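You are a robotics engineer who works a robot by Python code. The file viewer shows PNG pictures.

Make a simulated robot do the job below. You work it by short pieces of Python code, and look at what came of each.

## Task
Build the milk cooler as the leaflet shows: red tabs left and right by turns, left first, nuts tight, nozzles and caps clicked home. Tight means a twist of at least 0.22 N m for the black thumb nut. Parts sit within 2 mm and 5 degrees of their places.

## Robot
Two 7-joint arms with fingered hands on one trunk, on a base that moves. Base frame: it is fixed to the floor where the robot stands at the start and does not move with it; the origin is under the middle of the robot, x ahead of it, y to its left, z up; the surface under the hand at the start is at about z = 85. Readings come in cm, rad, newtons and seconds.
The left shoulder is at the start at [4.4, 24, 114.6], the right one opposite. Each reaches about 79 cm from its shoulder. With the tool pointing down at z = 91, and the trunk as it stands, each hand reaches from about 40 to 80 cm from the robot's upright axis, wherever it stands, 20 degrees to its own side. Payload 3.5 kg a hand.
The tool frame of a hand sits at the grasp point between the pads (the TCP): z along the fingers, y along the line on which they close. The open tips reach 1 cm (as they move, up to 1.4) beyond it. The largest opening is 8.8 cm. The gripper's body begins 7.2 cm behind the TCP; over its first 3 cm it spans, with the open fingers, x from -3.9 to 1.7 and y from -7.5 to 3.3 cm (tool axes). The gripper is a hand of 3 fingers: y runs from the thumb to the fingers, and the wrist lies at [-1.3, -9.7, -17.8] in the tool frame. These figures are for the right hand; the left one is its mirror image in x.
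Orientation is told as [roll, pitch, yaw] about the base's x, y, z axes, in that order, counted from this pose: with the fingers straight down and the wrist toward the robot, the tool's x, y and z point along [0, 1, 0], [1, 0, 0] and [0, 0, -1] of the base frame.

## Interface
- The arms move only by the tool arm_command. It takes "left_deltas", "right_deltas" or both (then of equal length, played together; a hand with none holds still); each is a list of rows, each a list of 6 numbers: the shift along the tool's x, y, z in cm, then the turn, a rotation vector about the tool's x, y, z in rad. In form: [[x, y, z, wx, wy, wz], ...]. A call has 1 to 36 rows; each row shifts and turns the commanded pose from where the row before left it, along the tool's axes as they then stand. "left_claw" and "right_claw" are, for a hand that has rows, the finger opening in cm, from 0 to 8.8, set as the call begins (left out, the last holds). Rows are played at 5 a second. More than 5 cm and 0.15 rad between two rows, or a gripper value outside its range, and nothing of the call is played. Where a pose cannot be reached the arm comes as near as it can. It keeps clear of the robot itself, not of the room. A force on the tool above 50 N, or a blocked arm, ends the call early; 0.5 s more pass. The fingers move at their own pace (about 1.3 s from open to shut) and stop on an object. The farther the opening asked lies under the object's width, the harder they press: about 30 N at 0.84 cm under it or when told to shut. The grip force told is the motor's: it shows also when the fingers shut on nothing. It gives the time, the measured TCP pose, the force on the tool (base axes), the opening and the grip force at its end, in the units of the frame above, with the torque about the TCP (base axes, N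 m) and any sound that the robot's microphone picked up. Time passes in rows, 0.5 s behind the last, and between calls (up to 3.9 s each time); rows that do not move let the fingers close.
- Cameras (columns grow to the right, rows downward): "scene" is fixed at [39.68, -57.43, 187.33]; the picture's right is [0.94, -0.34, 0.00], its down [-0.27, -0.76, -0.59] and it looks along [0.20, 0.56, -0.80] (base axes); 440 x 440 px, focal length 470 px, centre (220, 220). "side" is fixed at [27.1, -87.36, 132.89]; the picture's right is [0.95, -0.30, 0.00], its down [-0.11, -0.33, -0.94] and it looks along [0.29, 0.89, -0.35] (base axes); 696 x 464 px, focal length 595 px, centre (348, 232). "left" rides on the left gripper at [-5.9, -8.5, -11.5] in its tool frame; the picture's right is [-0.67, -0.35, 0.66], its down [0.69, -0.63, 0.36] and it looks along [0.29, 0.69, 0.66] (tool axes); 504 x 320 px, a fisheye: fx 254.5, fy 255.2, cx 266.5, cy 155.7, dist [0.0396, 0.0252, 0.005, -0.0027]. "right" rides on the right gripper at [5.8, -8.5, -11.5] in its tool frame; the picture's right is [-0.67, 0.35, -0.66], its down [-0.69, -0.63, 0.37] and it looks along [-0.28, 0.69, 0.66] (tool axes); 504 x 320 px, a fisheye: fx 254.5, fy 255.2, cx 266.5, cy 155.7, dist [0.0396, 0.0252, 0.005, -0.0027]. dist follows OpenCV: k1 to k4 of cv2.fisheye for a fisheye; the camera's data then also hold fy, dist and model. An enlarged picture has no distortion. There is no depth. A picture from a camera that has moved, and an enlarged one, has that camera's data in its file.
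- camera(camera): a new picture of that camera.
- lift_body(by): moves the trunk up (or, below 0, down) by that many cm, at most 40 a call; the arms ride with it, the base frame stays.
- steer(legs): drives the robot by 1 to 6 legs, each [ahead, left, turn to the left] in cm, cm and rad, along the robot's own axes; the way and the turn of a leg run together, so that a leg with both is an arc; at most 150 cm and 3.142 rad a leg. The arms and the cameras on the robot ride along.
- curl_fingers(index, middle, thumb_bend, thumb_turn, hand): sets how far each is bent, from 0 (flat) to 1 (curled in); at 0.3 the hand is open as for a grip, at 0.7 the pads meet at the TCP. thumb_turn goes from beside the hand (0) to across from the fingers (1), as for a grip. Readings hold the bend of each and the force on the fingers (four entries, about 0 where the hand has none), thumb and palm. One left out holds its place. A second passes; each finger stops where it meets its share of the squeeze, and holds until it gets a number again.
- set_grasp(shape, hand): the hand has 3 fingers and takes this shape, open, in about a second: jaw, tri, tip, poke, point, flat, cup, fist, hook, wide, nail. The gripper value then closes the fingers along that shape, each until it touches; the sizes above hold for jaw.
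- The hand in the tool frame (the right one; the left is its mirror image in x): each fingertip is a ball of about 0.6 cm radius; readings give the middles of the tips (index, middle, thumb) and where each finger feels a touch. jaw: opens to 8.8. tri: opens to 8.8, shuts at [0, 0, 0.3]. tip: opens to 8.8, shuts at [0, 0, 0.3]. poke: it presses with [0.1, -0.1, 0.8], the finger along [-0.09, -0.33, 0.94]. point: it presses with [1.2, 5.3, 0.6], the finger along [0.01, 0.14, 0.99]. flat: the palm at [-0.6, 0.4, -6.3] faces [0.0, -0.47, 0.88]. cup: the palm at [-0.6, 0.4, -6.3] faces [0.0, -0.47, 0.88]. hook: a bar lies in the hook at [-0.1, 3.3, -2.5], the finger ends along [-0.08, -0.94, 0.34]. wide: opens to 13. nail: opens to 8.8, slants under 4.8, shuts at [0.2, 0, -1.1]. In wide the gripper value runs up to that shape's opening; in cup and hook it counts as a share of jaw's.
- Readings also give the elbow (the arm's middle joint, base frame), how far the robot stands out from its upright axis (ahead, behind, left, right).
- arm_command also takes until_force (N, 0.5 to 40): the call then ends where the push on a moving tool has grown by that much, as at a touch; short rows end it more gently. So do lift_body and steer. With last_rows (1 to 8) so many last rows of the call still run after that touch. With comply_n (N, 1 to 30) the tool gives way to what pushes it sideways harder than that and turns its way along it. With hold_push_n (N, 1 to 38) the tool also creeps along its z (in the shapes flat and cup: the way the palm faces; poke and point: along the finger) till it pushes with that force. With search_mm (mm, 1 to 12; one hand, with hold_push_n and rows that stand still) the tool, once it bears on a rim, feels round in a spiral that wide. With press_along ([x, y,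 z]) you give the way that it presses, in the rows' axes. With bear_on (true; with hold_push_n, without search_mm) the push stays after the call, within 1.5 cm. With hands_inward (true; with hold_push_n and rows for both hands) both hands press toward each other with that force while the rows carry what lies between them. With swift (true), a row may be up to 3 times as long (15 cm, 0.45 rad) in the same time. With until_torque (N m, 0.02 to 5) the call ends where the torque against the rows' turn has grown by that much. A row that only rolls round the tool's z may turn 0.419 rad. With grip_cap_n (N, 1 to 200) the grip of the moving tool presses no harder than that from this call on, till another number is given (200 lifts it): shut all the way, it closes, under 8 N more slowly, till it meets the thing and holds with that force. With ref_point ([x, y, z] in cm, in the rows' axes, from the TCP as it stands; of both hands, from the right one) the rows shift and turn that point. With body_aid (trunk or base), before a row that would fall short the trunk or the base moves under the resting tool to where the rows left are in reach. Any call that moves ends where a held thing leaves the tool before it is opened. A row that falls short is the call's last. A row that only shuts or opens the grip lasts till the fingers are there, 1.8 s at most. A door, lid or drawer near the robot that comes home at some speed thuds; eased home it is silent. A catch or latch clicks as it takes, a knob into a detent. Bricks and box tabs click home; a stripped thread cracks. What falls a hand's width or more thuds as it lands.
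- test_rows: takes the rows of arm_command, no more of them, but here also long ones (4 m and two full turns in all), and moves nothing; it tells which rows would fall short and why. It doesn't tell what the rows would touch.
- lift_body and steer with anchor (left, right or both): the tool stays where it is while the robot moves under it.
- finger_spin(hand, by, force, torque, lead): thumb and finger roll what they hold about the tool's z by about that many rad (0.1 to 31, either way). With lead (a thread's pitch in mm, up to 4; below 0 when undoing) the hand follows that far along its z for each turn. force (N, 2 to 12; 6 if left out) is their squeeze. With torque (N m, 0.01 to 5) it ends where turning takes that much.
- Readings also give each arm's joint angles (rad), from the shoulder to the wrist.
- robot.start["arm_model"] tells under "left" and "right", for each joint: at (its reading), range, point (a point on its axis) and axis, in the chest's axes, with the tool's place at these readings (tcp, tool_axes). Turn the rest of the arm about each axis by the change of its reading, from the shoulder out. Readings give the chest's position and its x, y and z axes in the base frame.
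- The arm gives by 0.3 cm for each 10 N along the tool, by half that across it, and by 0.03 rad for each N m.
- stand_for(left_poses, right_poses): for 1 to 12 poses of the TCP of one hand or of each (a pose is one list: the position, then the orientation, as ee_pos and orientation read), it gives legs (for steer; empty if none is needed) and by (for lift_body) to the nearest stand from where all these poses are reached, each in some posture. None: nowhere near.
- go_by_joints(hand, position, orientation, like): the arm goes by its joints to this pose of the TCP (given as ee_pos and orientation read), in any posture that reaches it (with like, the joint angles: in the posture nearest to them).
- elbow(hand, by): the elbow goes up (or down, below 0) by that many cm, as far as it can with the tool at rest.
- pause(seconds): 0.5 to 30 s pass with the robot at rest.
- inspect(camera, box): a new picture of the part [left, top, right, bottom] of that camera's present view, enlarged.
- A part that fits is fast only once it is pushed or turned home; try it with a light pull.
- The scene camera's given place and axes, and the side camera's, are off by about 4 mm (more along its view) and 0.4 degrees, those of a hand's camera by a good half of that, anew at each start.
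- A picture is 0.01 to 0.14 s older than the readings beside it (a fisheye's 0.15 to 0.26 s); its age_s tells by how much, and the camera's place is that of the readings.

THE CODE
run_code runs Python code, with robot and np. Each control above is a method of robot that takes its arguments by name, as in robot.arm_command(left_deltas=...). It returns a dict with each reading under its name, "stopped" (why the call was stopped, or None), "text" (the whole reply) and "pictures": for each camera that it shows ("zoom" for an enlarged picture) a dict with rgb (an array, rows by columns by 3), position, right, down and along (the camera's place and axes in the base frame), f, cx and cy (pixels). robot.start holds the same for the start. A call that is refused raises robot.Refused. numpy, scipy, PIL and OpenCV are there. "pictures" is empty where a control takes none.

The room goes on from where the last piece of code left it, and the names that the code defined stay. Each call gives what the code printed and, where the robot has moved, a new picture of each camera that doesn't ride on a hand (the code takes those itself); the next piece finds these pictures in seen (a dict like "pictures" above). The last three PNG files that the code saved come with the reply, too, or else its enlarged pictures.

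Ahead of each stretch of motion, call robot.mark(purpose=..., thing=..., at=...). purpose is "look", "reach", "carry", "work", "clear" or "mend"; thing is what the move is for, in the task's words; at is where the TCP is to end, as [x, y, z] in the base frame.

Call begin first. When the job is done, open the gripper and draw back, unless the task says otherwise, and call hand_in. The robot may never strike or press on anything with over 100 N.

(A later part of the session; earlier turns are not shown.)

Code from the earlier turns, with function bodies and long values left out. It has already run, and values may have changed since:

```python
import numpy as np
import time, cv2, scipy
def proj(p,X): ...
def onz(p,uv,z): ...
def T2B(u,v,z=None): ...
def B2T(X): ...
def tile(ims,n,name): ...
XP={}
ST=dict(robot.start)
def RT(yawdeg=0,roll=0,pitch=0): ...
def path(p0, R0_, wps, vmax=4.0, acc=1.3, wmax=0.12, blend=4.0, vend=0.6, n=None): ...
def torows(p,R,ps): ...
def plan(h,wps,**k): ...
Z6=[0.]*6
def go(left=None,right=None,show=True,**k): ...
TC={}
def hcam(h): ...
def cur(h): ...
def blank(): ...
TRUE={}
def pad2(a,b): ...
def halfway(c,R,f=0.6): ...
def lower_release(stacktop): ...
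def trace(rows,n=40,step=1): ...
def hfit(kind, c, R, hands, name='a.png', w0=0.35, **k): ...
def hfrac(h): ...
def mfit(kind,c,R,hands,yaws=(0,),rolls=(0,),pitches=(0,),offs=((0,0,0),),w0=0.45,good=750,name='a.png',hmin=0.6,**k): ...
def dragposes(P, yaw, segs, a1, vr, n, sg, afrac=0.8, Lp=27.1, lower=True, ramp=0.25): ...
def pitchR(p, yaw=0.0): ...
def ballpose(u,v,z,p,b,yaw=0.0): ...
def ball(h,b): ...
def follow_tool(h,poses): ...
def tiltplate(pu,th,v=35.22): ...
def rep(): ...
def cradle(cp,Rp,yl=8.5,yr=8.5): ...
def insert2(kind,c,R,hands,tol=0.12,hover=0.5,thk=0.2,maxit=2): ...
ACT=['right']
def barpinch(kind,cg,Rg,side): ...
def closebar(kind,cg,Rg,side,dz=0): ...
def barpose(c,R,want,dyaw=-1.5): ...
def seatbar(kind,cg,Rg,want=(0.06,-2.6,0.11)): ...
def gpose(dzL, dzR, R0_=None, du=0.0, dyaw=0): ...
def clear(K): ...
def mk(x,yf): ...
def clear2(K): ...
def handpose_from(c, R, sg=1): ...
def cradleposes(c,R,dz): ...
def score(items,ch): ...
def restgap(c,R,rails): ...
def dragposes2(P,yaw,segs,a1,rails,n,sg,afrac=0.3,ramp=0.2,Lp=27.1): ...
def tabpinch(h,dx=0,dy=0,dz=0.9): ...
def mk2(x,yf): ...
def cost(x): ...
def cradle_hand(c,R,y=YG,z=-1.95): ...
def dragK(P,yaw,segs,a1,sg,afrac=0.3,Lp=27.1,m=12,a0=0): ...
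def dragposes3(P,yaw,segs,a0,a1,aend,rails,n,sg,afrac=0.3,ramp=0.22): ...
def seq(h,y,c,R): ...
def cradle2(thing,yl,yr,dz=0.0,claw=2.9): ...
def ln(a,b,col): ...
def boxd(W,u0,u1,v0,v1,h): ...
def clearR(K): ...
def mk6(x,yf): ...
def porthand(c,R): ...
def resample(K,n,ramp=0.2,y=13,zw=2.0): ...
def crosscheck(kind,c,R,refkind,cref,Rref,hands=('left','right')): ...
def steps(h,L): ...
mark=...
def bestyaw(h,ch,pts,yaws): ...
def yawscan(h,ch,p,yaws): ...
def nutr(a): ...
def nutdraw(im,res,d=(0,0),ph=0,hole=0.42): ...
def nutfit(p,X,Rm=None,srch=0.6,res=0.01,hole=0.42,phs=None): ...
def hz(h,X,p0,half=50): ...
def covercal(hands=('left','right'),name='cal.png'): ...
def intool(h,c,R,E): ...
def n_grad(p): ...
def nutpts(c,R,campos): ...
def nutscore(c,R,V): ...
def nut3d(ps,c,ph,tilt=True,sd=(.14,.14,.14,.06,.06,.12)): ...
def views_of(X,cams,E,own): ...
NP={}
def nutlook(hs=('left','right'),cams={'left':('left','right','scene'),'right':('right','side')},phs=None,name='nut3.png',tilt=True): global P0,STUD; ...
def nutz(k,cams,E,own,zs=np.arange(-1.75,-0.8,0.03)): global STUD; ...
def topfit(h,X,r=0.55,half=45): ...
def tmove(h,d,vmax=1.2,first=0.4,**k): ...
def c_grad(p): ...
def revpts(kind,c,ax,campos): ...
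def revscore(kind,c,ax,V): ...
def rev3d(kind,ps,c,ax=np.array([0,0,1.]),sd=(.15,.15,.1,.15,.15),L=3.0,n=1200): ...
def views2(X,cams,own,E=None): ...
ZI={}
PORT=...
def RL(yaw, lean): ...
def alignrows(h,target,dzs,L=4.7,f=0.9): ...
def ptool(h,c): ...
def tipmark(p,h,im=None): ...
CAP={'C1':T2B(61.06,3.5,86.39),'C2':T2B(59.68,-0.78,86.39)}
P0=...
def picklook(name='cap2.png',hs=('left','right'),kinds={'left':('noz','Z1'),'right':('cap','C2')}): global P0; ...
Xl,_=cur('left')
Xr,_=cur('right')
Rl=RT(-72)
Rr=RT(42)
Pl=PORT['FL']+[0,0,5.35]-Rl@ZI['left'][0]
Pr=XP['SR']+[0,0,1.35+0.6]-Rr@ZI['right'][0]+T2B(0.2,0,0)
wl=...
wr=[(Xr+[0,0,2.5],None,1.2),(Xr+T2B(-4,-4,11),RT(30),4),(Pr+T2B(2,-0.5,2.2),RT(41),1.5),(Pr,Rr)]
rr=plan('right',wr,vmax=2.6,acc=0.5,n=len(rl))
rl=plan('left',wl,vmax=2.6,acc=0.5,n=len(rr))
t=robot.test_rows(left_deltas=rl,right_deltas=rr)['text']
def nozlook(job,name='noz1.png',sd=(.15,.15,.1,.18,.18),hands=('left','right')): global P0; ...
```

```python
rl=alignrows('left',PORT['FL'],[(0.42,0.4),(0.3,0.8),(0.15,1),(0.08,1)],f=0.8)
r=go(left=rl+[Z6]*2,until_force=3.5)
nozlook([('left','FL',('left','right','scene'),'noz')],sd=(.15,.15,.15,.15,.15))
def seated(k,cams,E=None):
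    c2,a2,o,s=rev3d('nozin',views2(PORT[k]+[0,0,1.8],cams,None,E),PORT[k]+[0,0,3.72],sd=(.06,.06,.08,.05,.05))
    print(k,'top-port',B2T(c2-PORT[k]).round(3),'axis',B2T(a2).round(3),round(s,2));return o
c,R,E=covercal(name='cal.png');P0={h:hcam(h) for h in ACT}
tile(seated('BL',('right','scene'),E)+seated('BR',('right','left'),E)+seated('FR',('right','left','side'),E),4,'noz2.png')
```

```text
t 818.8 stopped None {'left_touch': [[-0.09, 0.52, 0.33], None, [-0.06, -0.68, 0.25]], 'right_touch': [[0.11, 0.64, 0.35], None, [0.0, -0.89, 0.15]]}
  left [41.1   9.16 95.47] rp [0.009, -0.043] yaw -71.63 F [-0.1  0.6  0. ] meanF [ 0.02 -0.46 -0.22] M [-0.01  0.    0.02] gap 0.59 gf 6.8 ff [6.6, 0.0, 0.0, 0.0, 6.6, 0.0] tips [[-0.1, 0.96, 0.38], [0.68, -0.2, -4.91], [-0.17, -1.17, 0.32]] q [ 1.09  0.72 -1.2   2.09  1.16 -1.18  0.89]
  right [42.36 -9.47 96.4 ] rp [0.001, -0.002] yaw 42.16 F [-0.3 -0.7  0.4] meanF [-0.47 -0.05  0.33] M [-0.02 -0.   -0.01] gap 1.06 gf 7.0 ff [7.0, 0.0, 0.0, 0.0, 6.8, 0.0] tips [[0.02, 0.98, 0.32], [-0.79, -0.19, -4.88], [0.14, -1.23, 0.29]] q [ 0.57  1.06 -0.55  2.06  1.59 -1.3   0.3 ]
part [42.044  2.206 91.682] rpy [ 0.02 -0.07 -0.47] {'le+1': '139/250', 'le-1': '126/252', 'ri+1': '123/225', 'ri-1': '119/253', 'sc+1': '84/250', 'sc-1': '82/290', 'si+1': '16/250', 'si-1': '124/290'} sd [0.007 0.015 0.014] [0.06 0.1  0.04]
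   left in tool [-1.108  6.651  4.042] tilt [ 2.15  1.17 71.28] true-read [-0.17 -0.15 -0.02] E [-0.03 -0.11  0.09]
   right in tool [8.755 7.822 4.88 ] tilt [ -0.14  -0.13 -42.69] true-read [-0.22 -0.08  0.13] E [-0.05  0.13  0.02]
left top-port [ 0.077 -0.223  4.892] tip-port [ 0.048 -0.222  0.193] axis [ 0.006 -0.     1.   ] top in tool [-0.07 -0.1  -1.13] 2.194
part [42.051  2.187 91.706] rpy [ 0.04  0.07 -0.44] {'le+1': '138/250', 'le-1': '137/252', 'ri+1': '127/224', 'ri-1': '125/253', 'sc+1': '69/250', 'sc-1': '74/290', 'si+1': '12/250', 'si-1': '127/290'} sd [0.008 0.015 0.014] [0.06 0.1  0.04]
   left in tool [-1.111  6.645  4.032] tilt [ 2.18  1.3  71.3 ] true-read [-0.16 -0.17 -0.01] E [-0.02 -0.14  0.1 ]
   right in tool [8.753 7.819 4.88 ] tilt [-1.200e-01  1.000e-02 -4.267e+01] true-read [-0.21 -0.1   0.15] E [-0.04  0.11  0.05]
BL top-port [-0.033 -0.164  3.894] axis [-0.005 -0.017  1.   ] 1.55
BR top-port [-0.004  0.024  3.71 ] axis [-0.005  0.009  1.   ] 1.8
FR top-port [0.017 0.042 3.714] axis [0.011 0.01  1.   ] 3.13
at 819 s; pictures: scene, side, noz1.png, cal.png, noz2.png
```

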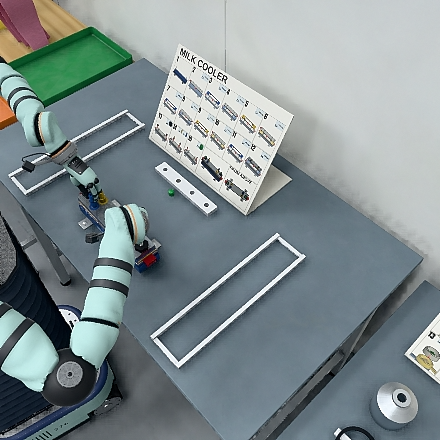

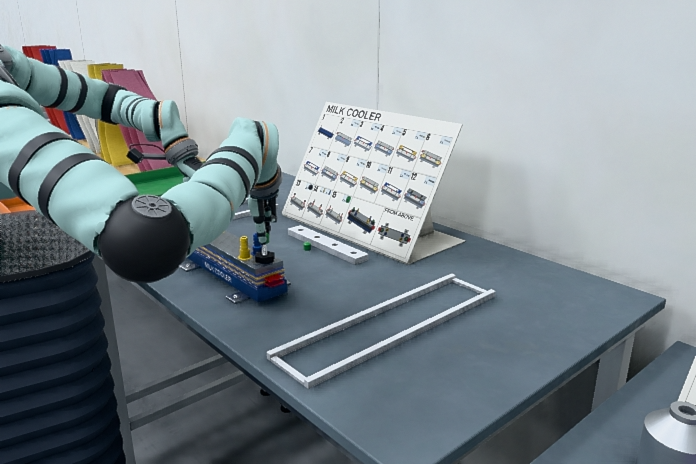

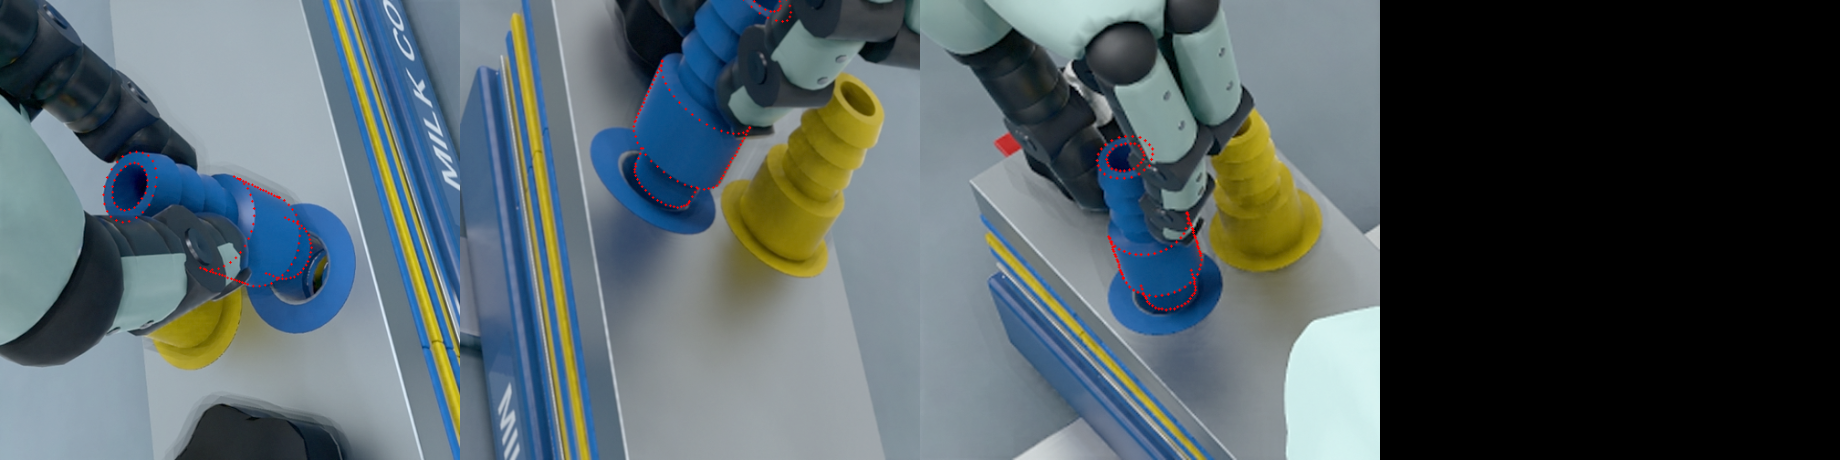

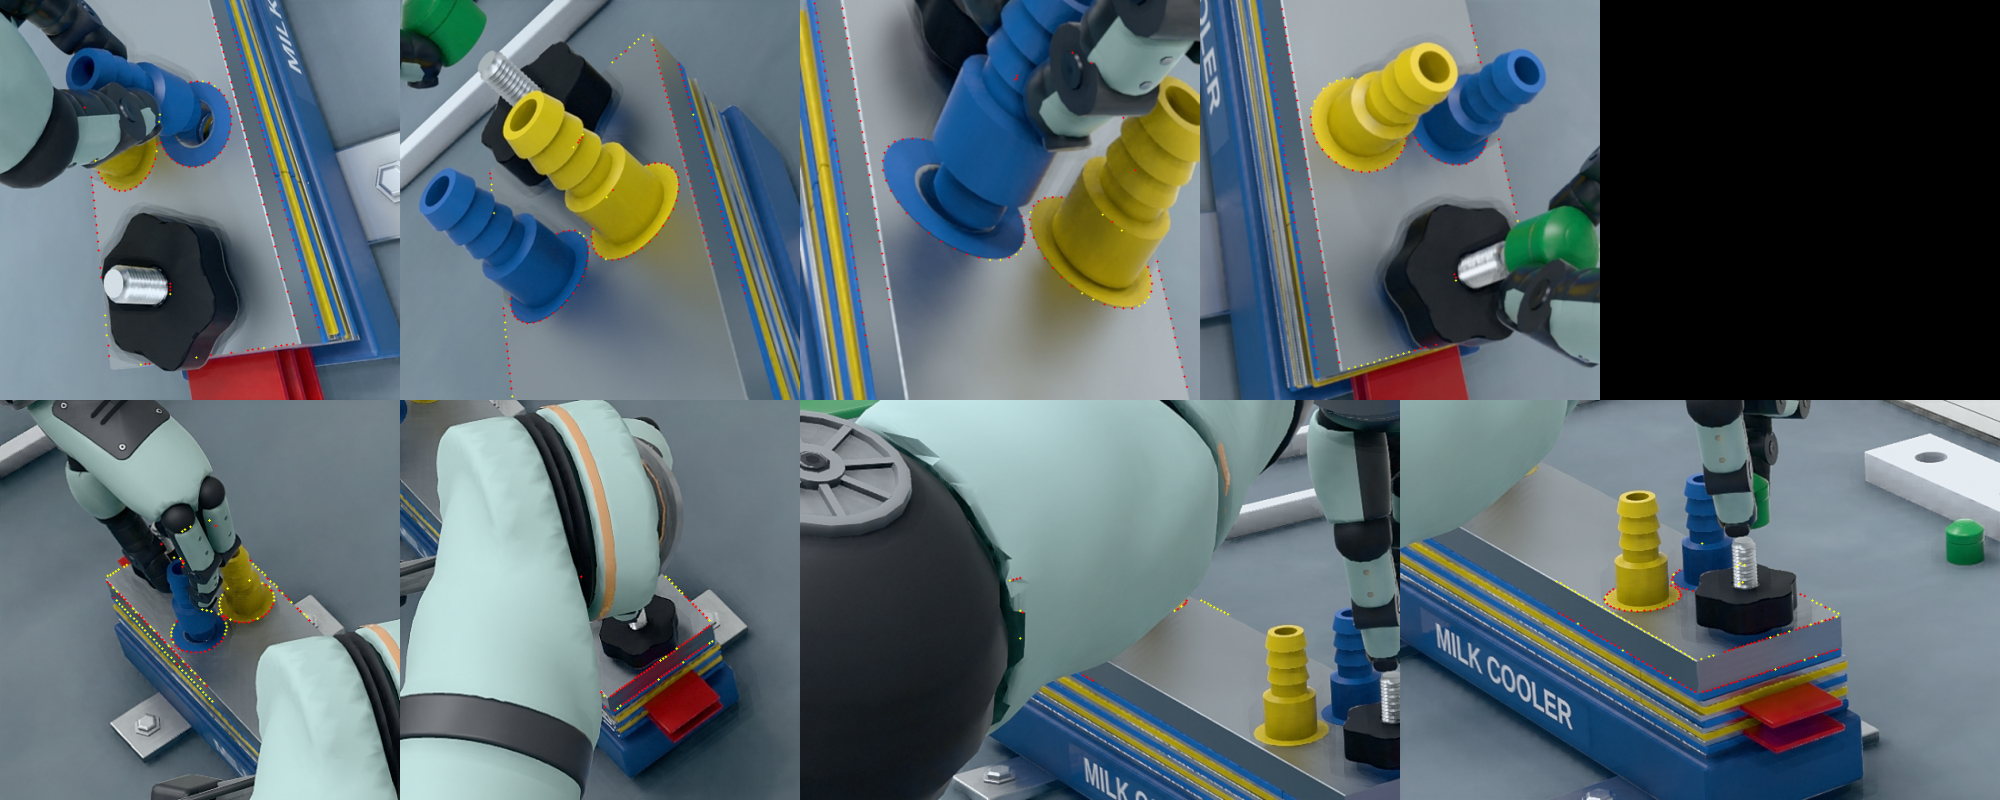

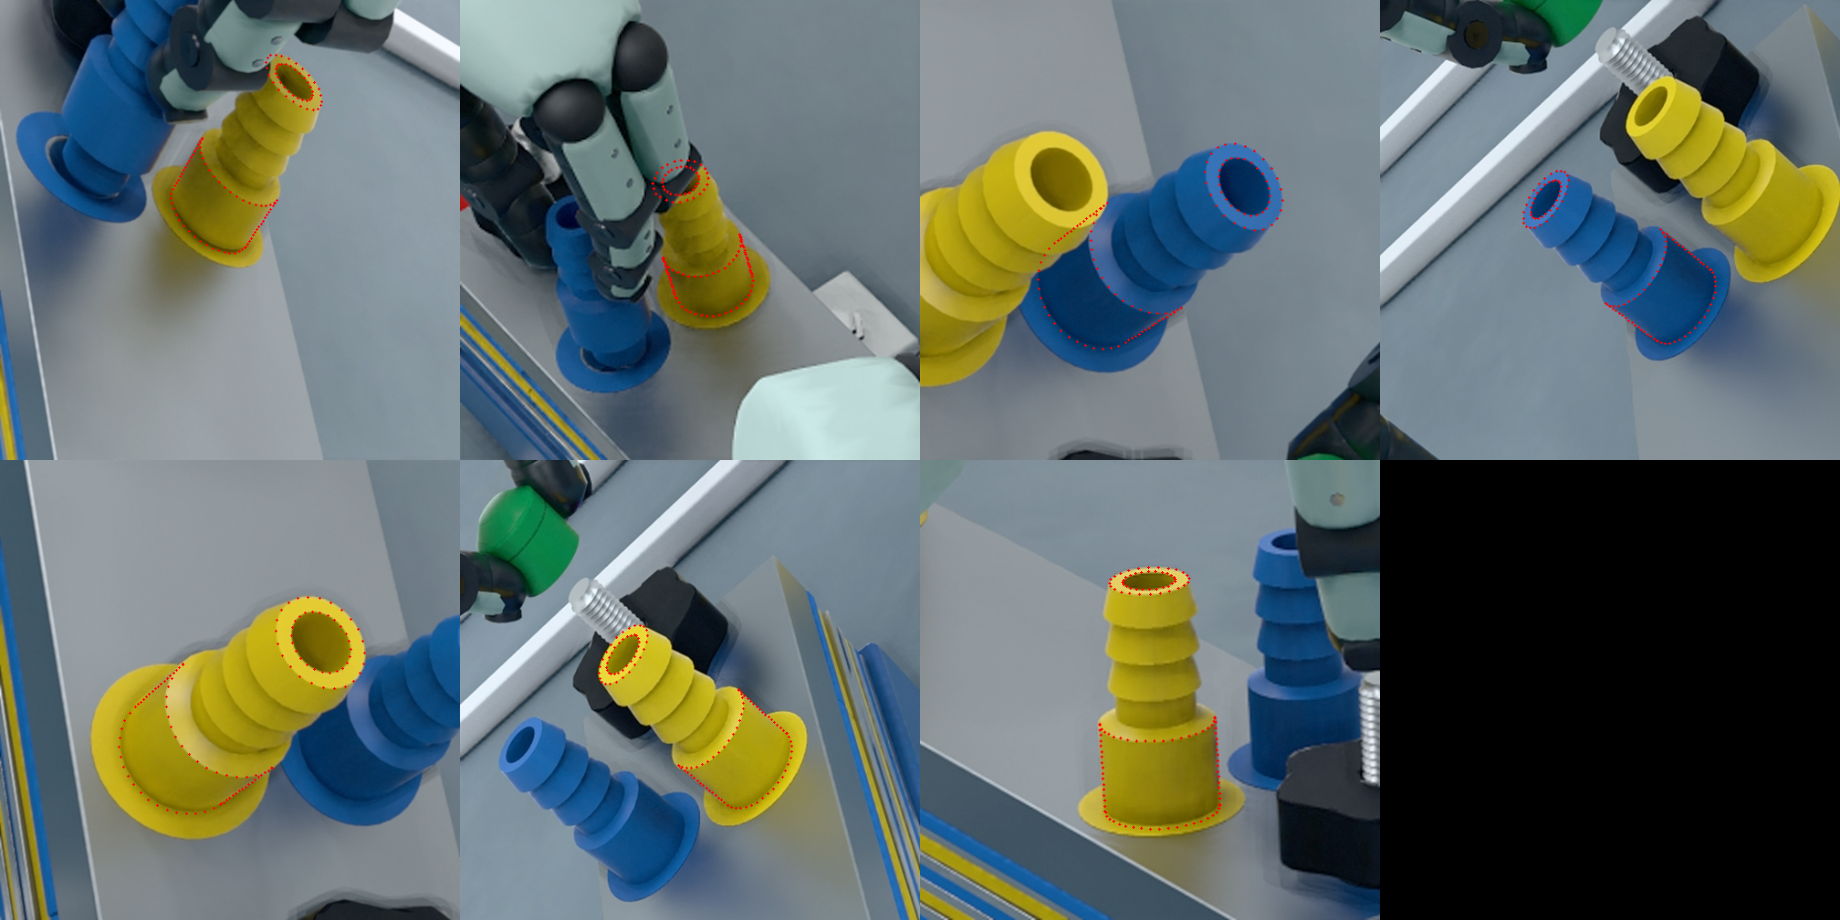

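```python
rl=steps('left',[(-0.02,0.1,0),(-0.04,0.19,-0.04),(-0.04,0.19,-0.15),(-0.04,0.19,-0.3),(-0.04,0.19,-0.45),(-0.04,0.19,-0.58)])
r=go(left=rl+[Z6]*2,until_force=4.5)
nozlook([('left','FL',('left','right','scene'),'nozin')],sd=(.1,.1,.1,.1,.1))
```

```text
t 820.6 stopped None {'left_touch': [[-0.08, 0.41, 0.36], None, [-0.09, -0.68, 0.32]], 'right_touch': [[0.05, 0.66, 0.32], None, [0.02, -0.87, 0.19]]}
  left [40.9   9.26 95.07] rp [0.009, -0.043] yaw -71.63 F [-0.1  0.   2.7] meanF [-0.5   0.31  2.9 ] M [ 0.01 -0.01  0.  ] gap 0.6 gf 6.8 ff [7.0, 0.0, 0.0, 0.1, 7.3, 0.0] tips [[-0.1, 0.96, 0.38], [0.68, -0.2, -4.91], [-0.07, -1.07, 0.24]] q [ 1.08  0.72 -1.21  2.09  1.15 -1.18  0.88]
  right [42.35 -9.46 96.4 ] rp [0.001, -0.002] yaw 42.16 F [-0.1 -0.7  0.2] meanF [0.2  0.32 0.21] M [-0.01  0.04 -0.02] gap 1.06 gf 7.3 ff [7.1, 0.0, 0.0, 0.0, 6.7, 0.1] tips [[0.02, 0.98, 0.32], [-0.79, -0.19, -4.88], [0.14, -1.23, 0.29]] q [ 0.57  1.06 -0.55  2.06  1.59 -1.3   0.3 ]
part [42.05   2.184 91.7  ] rpy [-0.    0.11 -0.44] {'le+1': '144/250', 'le-1': '139/252', 'ri+1': '121/224', 'ri-1': '120/253', 'sc+1': '85/250', 'sc-1': '76/290', 'si+1': '17/250', 'si-1': '128/290'} sd [0.007 0.015 0.013] [0.06 0.1  0.04]
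   left in tool [-1.086  6.861  3.581] tilt [ 2.24  1.44 71.37] true-read [-0.05 -0.08 -0.09] E [-0.05 -0.13  0.08]
   right in tool [8.741 7.826 4.869] tilt [ -0.16   0.05 -42.67] true-read [-0.21 -0.1   0.14] E [-0.05  0.11  0.03]
left top-port [-0.039 -0.075  4.508] tip-port [ 0.014  0.05  -0.191] axis [-0.011 -0.026  1.   ] top in tool [-0.12 -0.1  -1.21] 2.237
at 821 s; pictures: scene, side, cal.png, noz1.png
```

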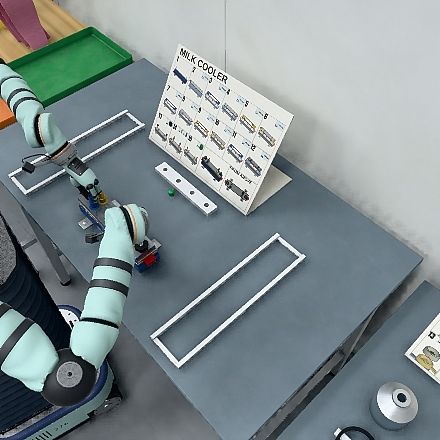

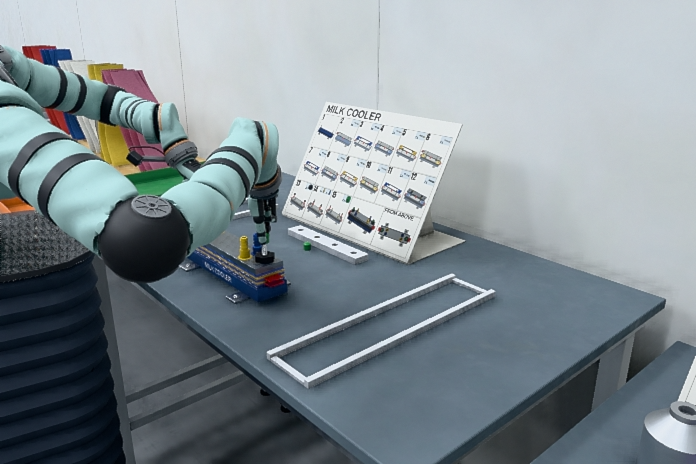

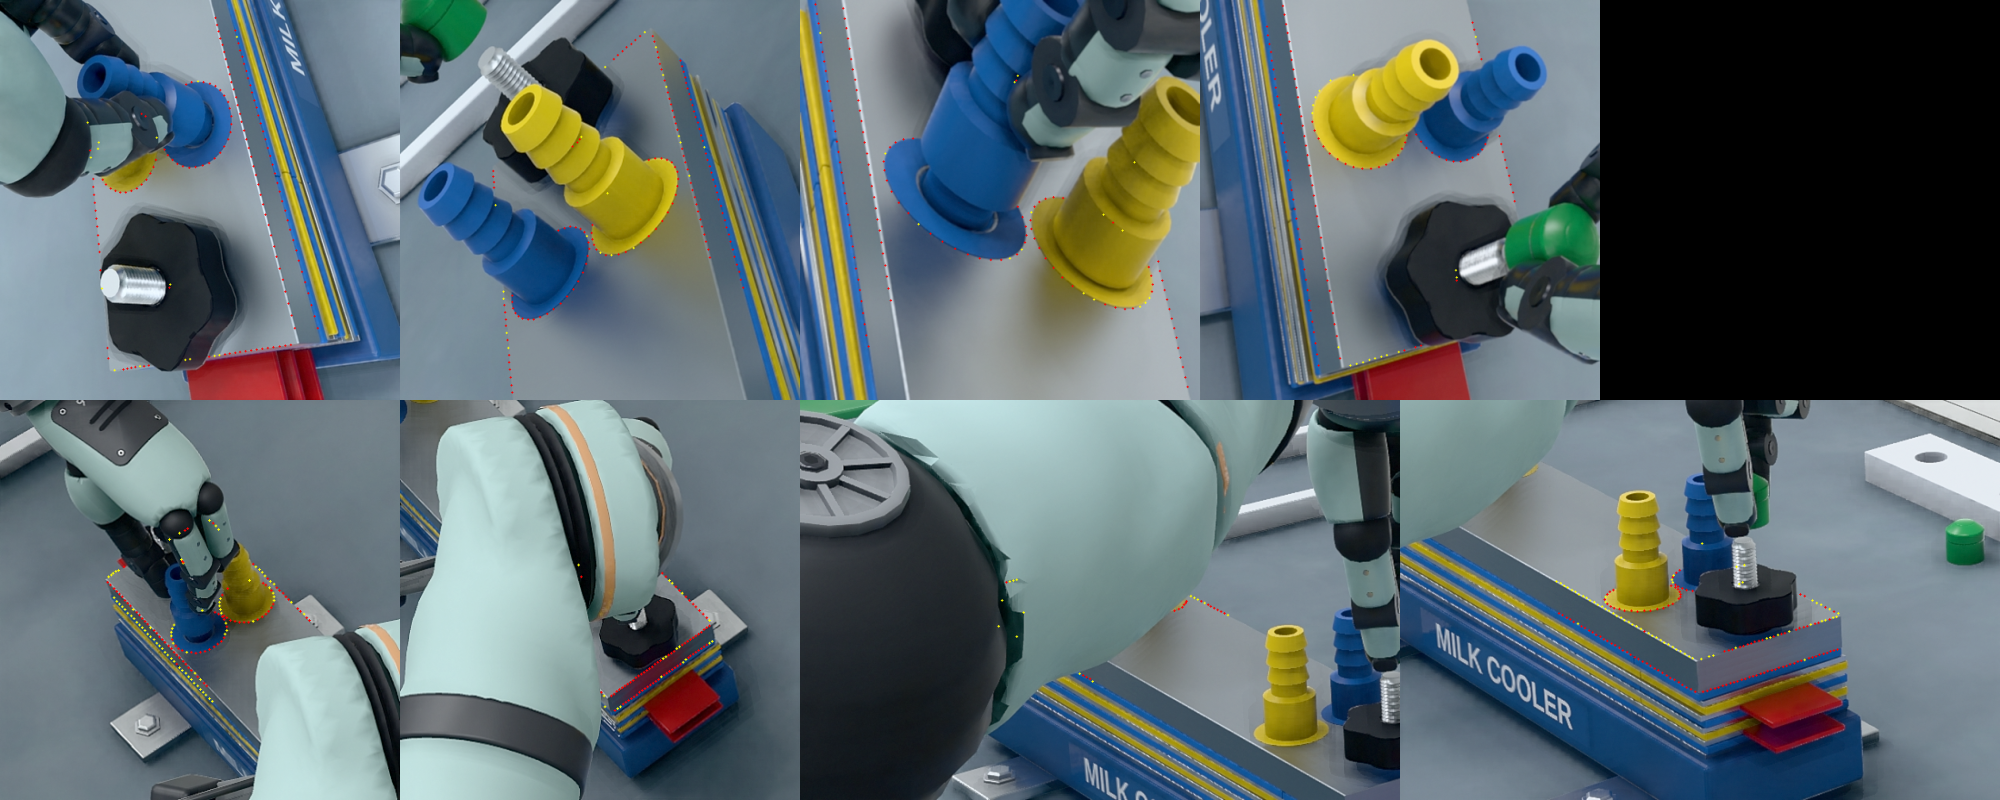

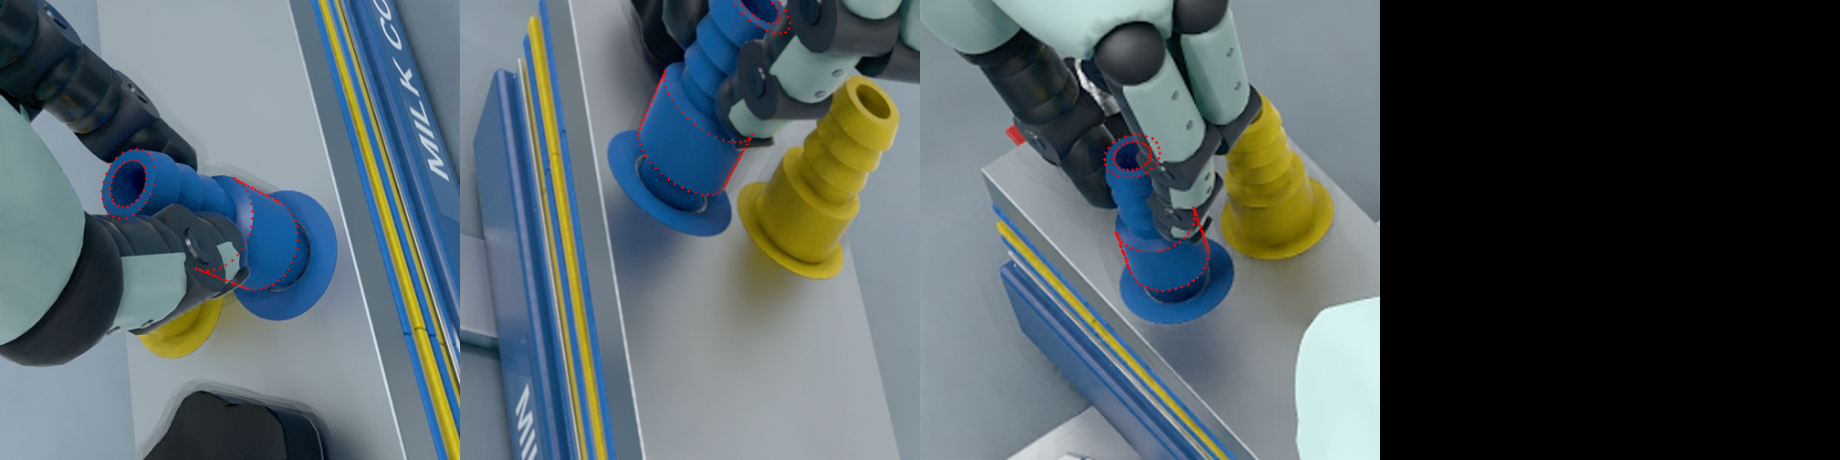

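```python
mark('work','blue nozzle in the front-left port',cur('left')[0]-[0,0,0.8])
rl=steps('left',[(0.03,0.06,0)]+[(0.03,0.07,-0.15*i) for i in range(1,10)])
r=go(left=rl+[Z6]*2,until_force=14,grip_cap_n=12)
ST.pop('heard',None)
nozlook([('left','FL',('left','right','scene'),'nozin')],sd=(.1,.1,.12,.1,.1))
```

```text
t 823.2 stopped None {'left_touch': [[-0.11, 0.51, 0.24], None, [-0.14, -0.68, 0.36]], 'right_touch': [[0.03, 0.79, 0.32], None, [0.0, -0.79, 0.23]], 'heard': 'snap'}
  left [40.86  9.3  94.04] rp [0.01, -0.047] yaw -71.74 F [-0.8  1.  14.3] meanF [ 0.13  1.14 13.59] M [0.03 0.05 0.05] gap 0.55 gf 12.1 ff [13.0, 0.0, 0.1, 0.0, 14.1, 0.0] tips [[-0.13, 0.85, 0.32], [0.68, -0.2, -4.91], [-0.07, -1.07, 0.24]] q [ 1.05  0.71 -1.21  2.07  1.12 -1.16  0.87]
  right [42.3  -9.55 96.64] rp [0.001, -0.002] yaw 42.16 F [ 0.1 -0.5 -0.3] meanF [-0.24 -0.03 -0.28] M [-0.03  0.06 -0.01] gap 1.06 gf 6.1 ff [7.0, 0.1, 0.0, 0.0, 6.6, 0.0] tips [[0.02, 0.98, 0.32], [-0.79, -0.19, -4.88], [0.14, -1.23, 0.29]] q [ 0.57  1.06 -0.55  2.06  1.59 -1.3   0.3 ]
part [42.053  2.182 91.699] rpy [-0.03  0.1  -0.44] {'le+1': '140/250', 'le-1': '130/252', 'ri+1': '120/224', 'ri-1': '119/253', 'sc+1': '70/250', 'sc-1': '64/290', 'si+1': '20/250', 'si-1': '130/290'} sd [0.008 0.015 0.013] [0.06 0.1  0.04]
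   left in tool [-1.107  6.969  2.636] tilt [ 2.39  1.46 71.36] true-read [ 0.01 -0.05 -0.03] E [-0.06 -0.02  0.01]
   right in tool [8.698 7.835 4.888] tilt [ -0.13   0.07 -42.67] true-read [-0.2   0.02 -0.07] E [-0.04  0.17  0.07]
left top-port [ 0.006 -0.     3.713] tip-port [ 0.002  0.055 -0.987] axis [ 0.001 -0.012  1.   ] top in tool [-0.09 -0.07 -1.39] 2.2
at 823 s; pictures: scene, side, cal.png, noz1.png
```

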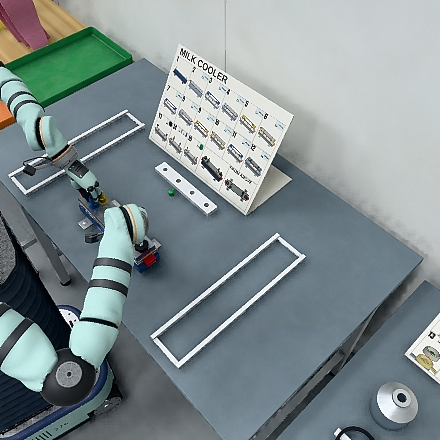

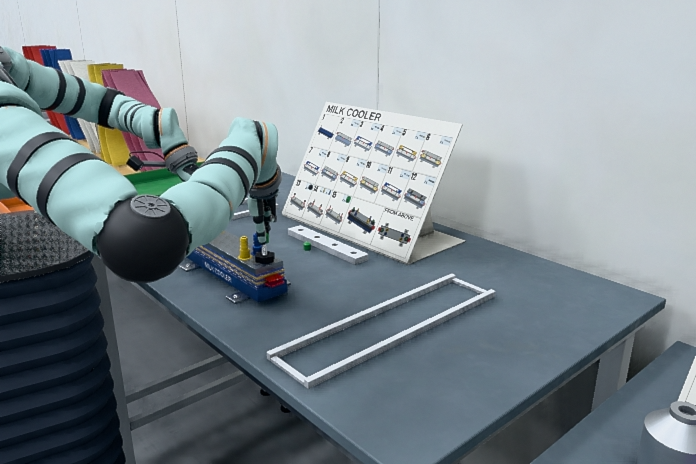

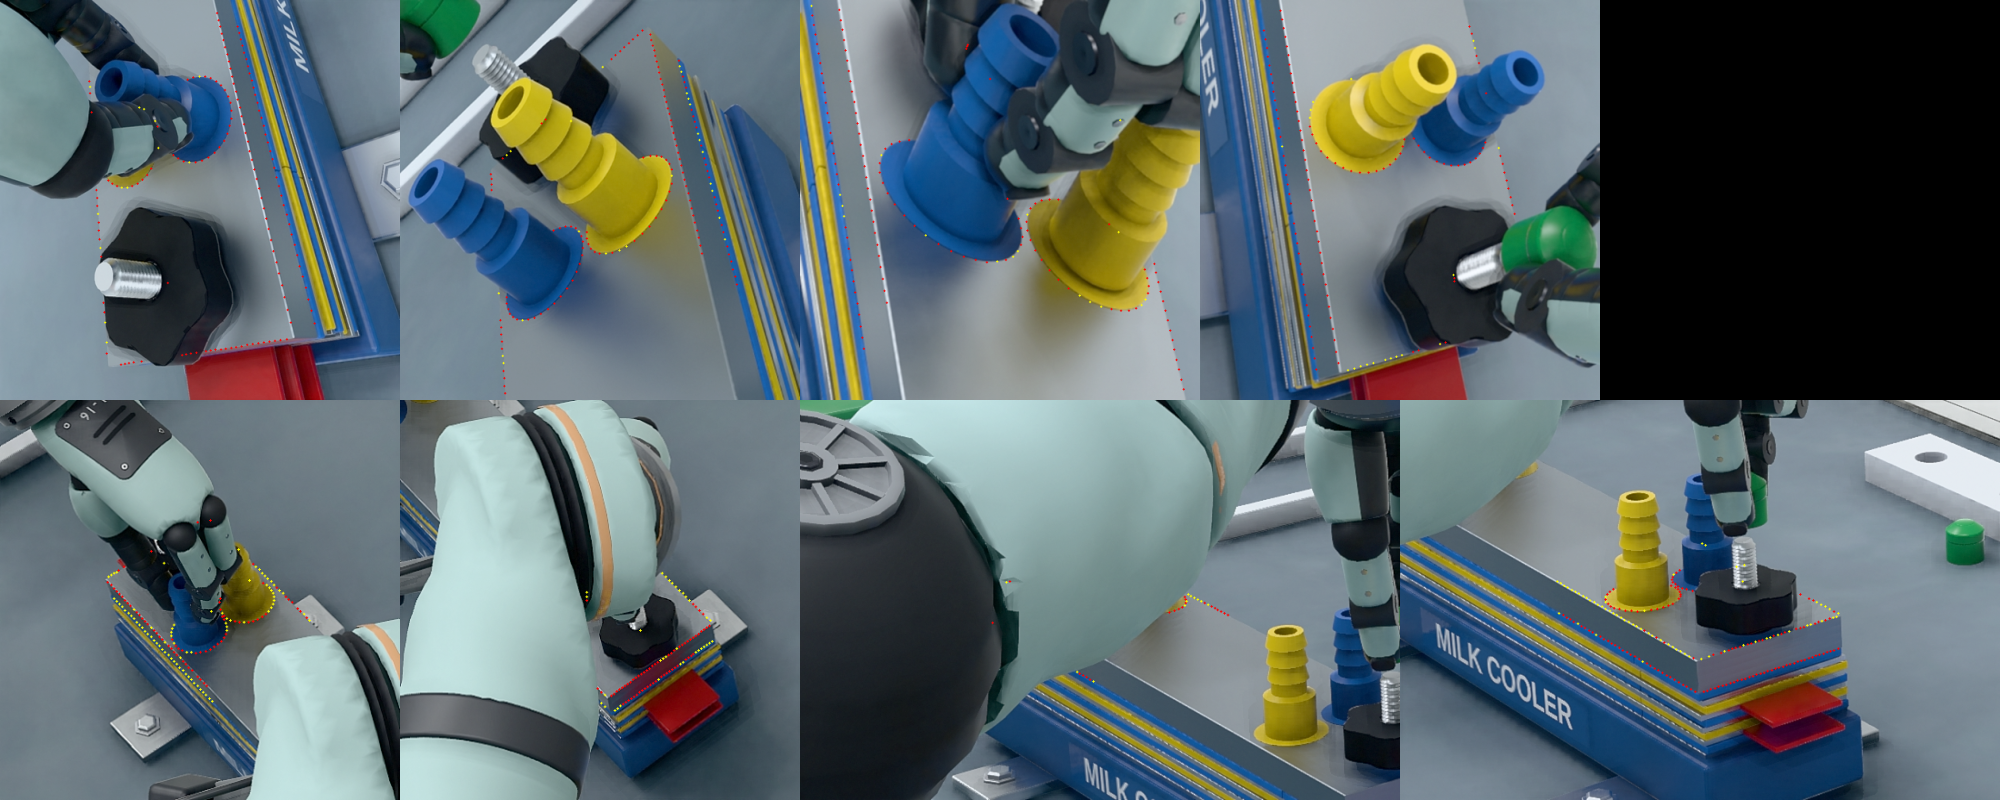

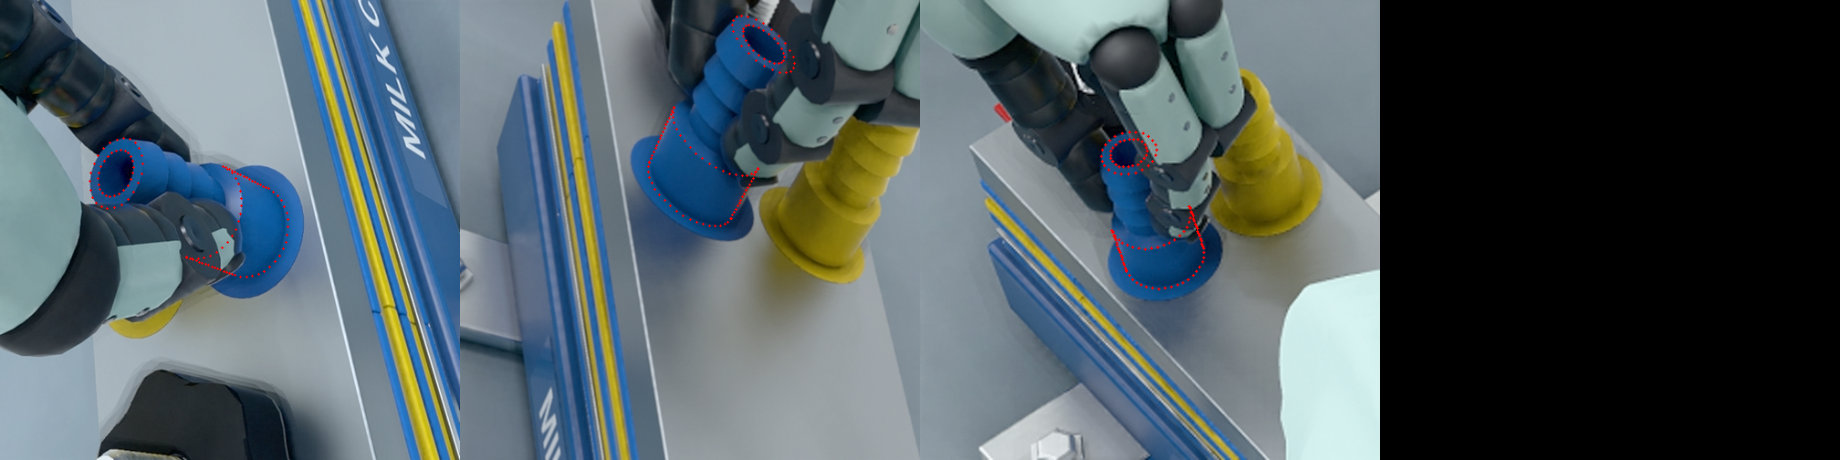

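```python
r=go(left=steps('left',[(0,0,0.35),(0,0,0.6),(0,0,0.75),(0,0,0.84)])+[Z6]*3)
for i in range(3):
    if ST['left_mean force'][2]<-1.6: break
    r=go(left=steps('left',[(0,0,0.07)])+[Z6]*3)
nozlook([('left','FL',('left','right','scene'),'nozin')],sd=(.06,.06,.08,.06,.06))
```

```text
t 824.7 stopped None {'left_touch': [[-0.08, 0.53, 0.42], None, [-0.13, -0.66, 0.22]], 'right_touch': [[0.18, 0.75, 0.3], None, [0.0, -0.89, 0.22]]}
  left [40.9   9.27 94.3 ] rp [0.008, -0.046] yaw -71.69 F [-0.9 -0.5 -3.4] meanF [-1.17 -0.32 -2.88] M [-0.03  0.03  0.  ] gap 0.44 gf 11.8 ff [11.0, 0.1, 0.0, 0.0, 11.2, 0.0] tips [[-0.13, 0.85, 0.32], [0.68, -0.2, -4.91], [-0.08, -1.08, 0.33]] q [ 1.06  0.72 -1.21  2.08  1.13 -1.16  0.87]
  right [42.4  -9.57 96.57] rp [0.001, -0.002] yaw 42.16 F [ 0.5 -0.  -0.4] meanF [-0.27  0.15 -0.44] M [ 0.04  0.02 -0.01] gap 1.06 gf 6.7 ff [7.0, 0.1, 0.0, 0.0, 6.7, 0.0] tips [[0.02, 0.98, 0.32], [-0.79, -0.19, -4.88], [0.14, -1.23, 0.29]] q [ 0.57  1.06 -0.55  2.06  1.59 -1.3   0.3 ]
part [42.058  2.196 91.694] rpy [ 0.    0.16 -0.36] {'le+1': '139/250', 'le-1': '112/251', 'ri+1': '118/223', 'ri-1': '120/253', 'sc+1': '81/250', 'sc-1': '66/290', 'si+1': '19/250', 'si-1': '148/290'} sd [0.007 0.015 0.013] [0.06 0.1  0.04]
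   left in tool [-1.166  6.969  2.858] tilt [ 2.14  1.46 71.3 ] true-read [ 0.01  0.01 -0.04] E [-0.11 -0.17  0.06]
   right in tool [8.768 7.829 4.884] tilt [ -0.17   0.08 -42.68] true-read [-0.22 -0.   -0.03] E [0.06 0.12 0.1 ]
left top-port [0.055 0.052 3.72 ] tip-port [ 0.003  0.059 -0.98 ] axis [ 0.011 -0.002  1.   ] top in tool [-0.07 -0.11 -1.14] 2.254
at 825 s; pictures: scene, side, cal.png, noz1.png
```

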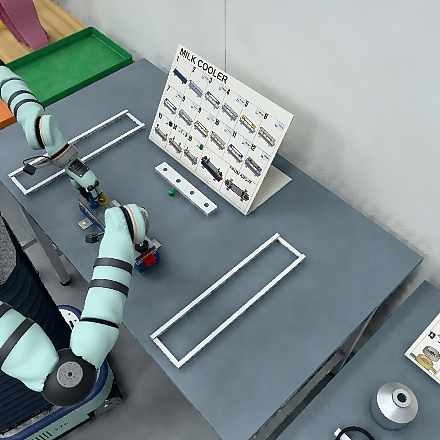

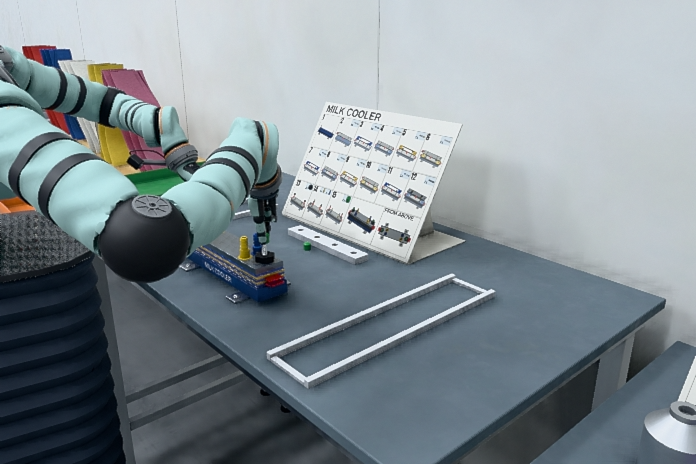

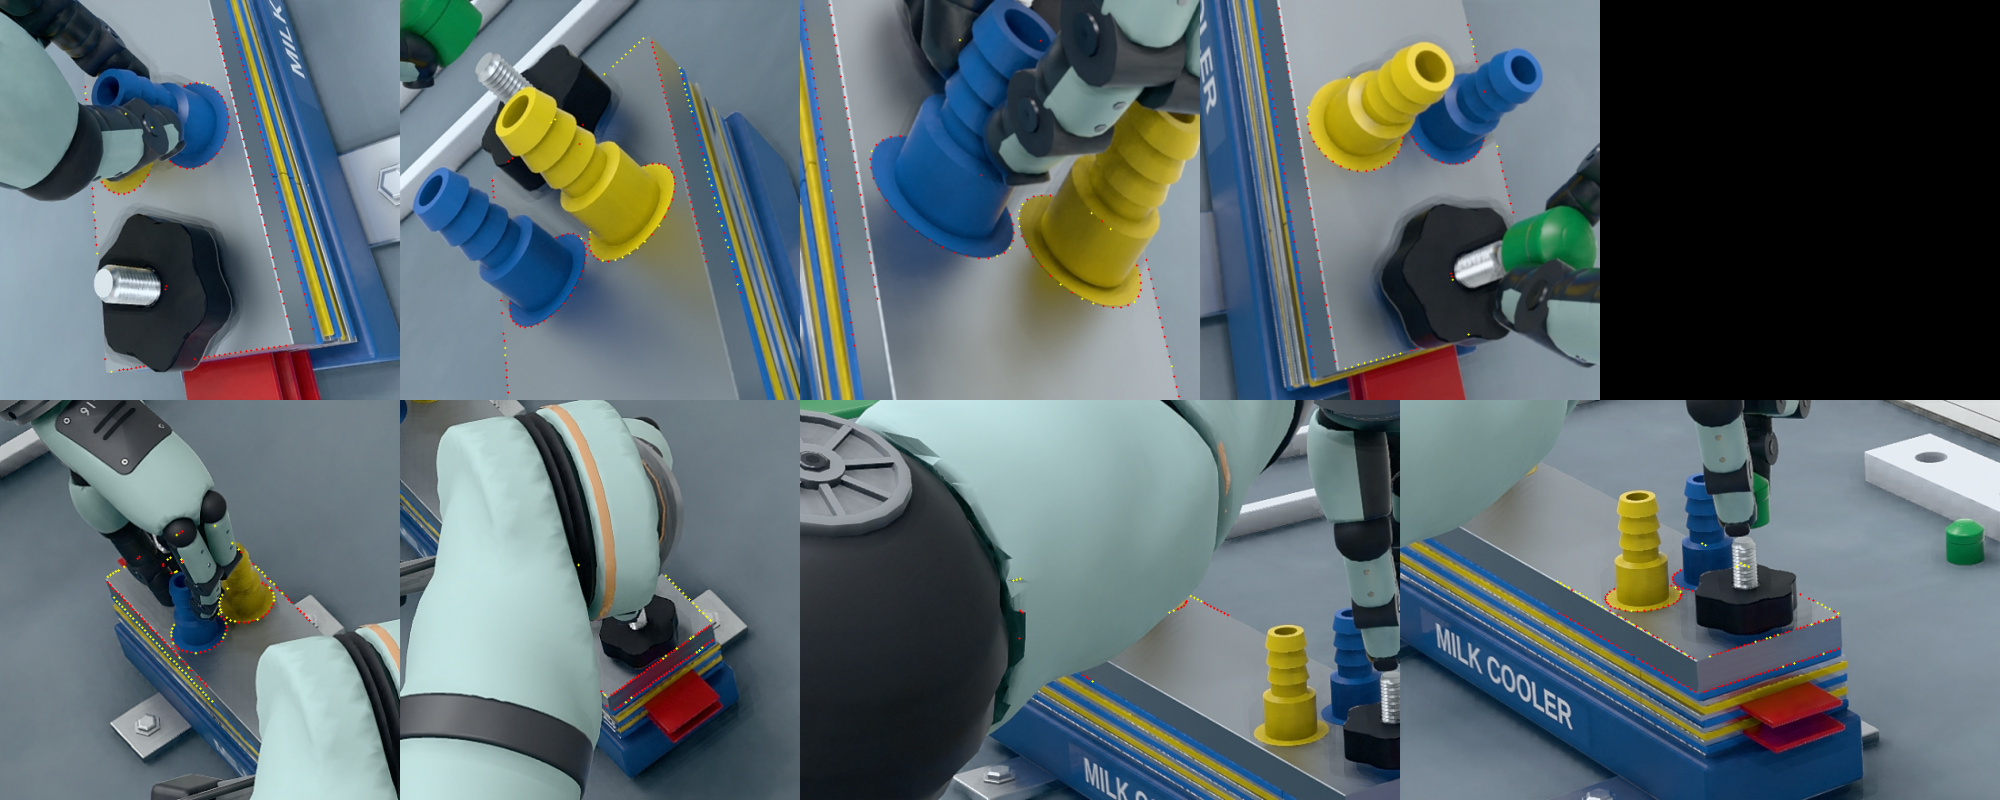

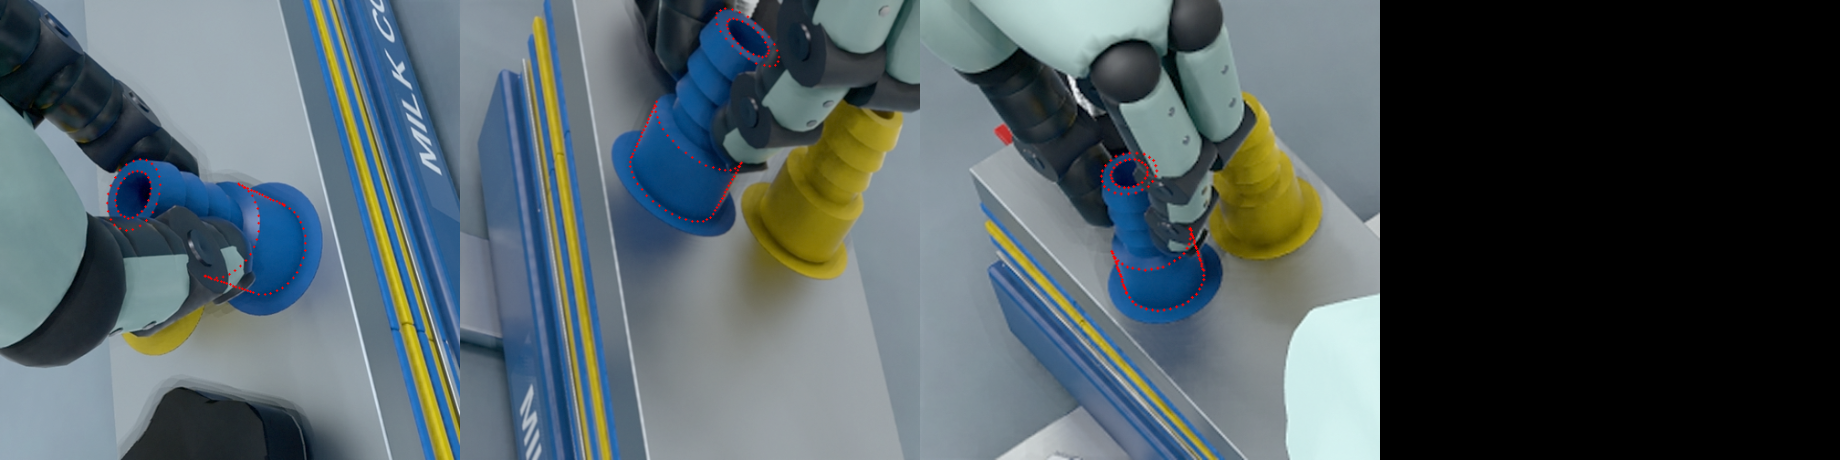

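```python
Xl,Rl0=cur('left');d=PORT['BL']-PORT['FL']
mark('mend','yellow nozzle in the back-left port',Xl+d)
rl=[[0,0,0.1,0,0,0],Z6]+torows(Xl,Rl0,path(Xl,Rl0,[(Xl+d*0.5+[0,0,0.55],None,0.6),(Xl+d+T2B(-0.05,0,0.22),None)],vmax=0.9,acc=0.5))
r=go(left=rl+[Z6]*2,left_claw=2.2)
ZI['left']=(np.array([-0.07,-0.1,-1.15]),ZI['left'][1])
nozlook([('left','BL',('left','right','scene'),'nozin')],sd=(.15,.15,.1,.1,.1))
```

```text
t 826.6 stopped None {'right_touch': [[0.11, 0.71, 0.26], None, [-0.04, -0.94, 0.21]]}
  left [43.84  9.21 94.53] rp [0.008, -0.046] yaw -71.69 F [ 0.6  0.7 -0.3] meanF [-0.13 -0.67  0.11] M [ 0.02 -0.02 -0.02] gap 2.29 gf 0.1 ff [0.0, 0.0, 0.0, 0.0, 0.0, 0.1] tips [[0.07, 1.69, 0.37], [0.64, -0.28, -4.09], [0.02, -1.75, 0.29]] q [ 1.09  0.73 -1.2   2.    1.2  -1.1   0.77]
  right [42.4  -9.56 96.55] rp [0.001, -0.002] yaw 42.16 F [-0.1 -0.6 -0.4] meanF [ 0.18 -0.2  -0.65] M [-0.    0.02  0.01] gap 1.06 gf 6.5 ff [7.0, 0.0, 0.1, 0.0, 6.6, 0.0] tips [[0.02, 0.98, 0.32], [-0.79, -0.19, -4.88], [0.14, -1.23, 0.29]] q [ 0.57  1.06 -0.55  2.06  1.59 -1.3   0.3 ]
part [42.061  2.195 91.691] rpy [-0.    0.17 -0.41] {'le+1': '144/250', 'le-1': '130/237', 'ri+1': '116/223', 'ri-1': '122/253', 'sc+1': '72/250', 'sc-1': '74/290', 'si+1': '19/250', 'si-1': '144/290'} sd [0.007 0.015 0.013] [0.06 0.1  0.04]
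   left in tool [-3.738  6.123  3.057] tilt [ 2.25  1.33 71.35] true-read [-0.21  0.08 -0.03] E [ 0.02 -0.15  0.06]
   right in tool [8.765 7.822 4.873] tilt [ -0.18   0.08 -42.71] true-read [-0.22 -0.01 -0.02] E [0.06 0.12 0.11]
left top-port [-0.007 -0.121  3.846] tip-port [ 0.03   0.    -0.852] axis [-0.008 -0.026  1.   ] top in tool [-0.22  0.05 -1.03] 2.78
at 827 s; pictures: scene, side, cal.png, noz1.png
```

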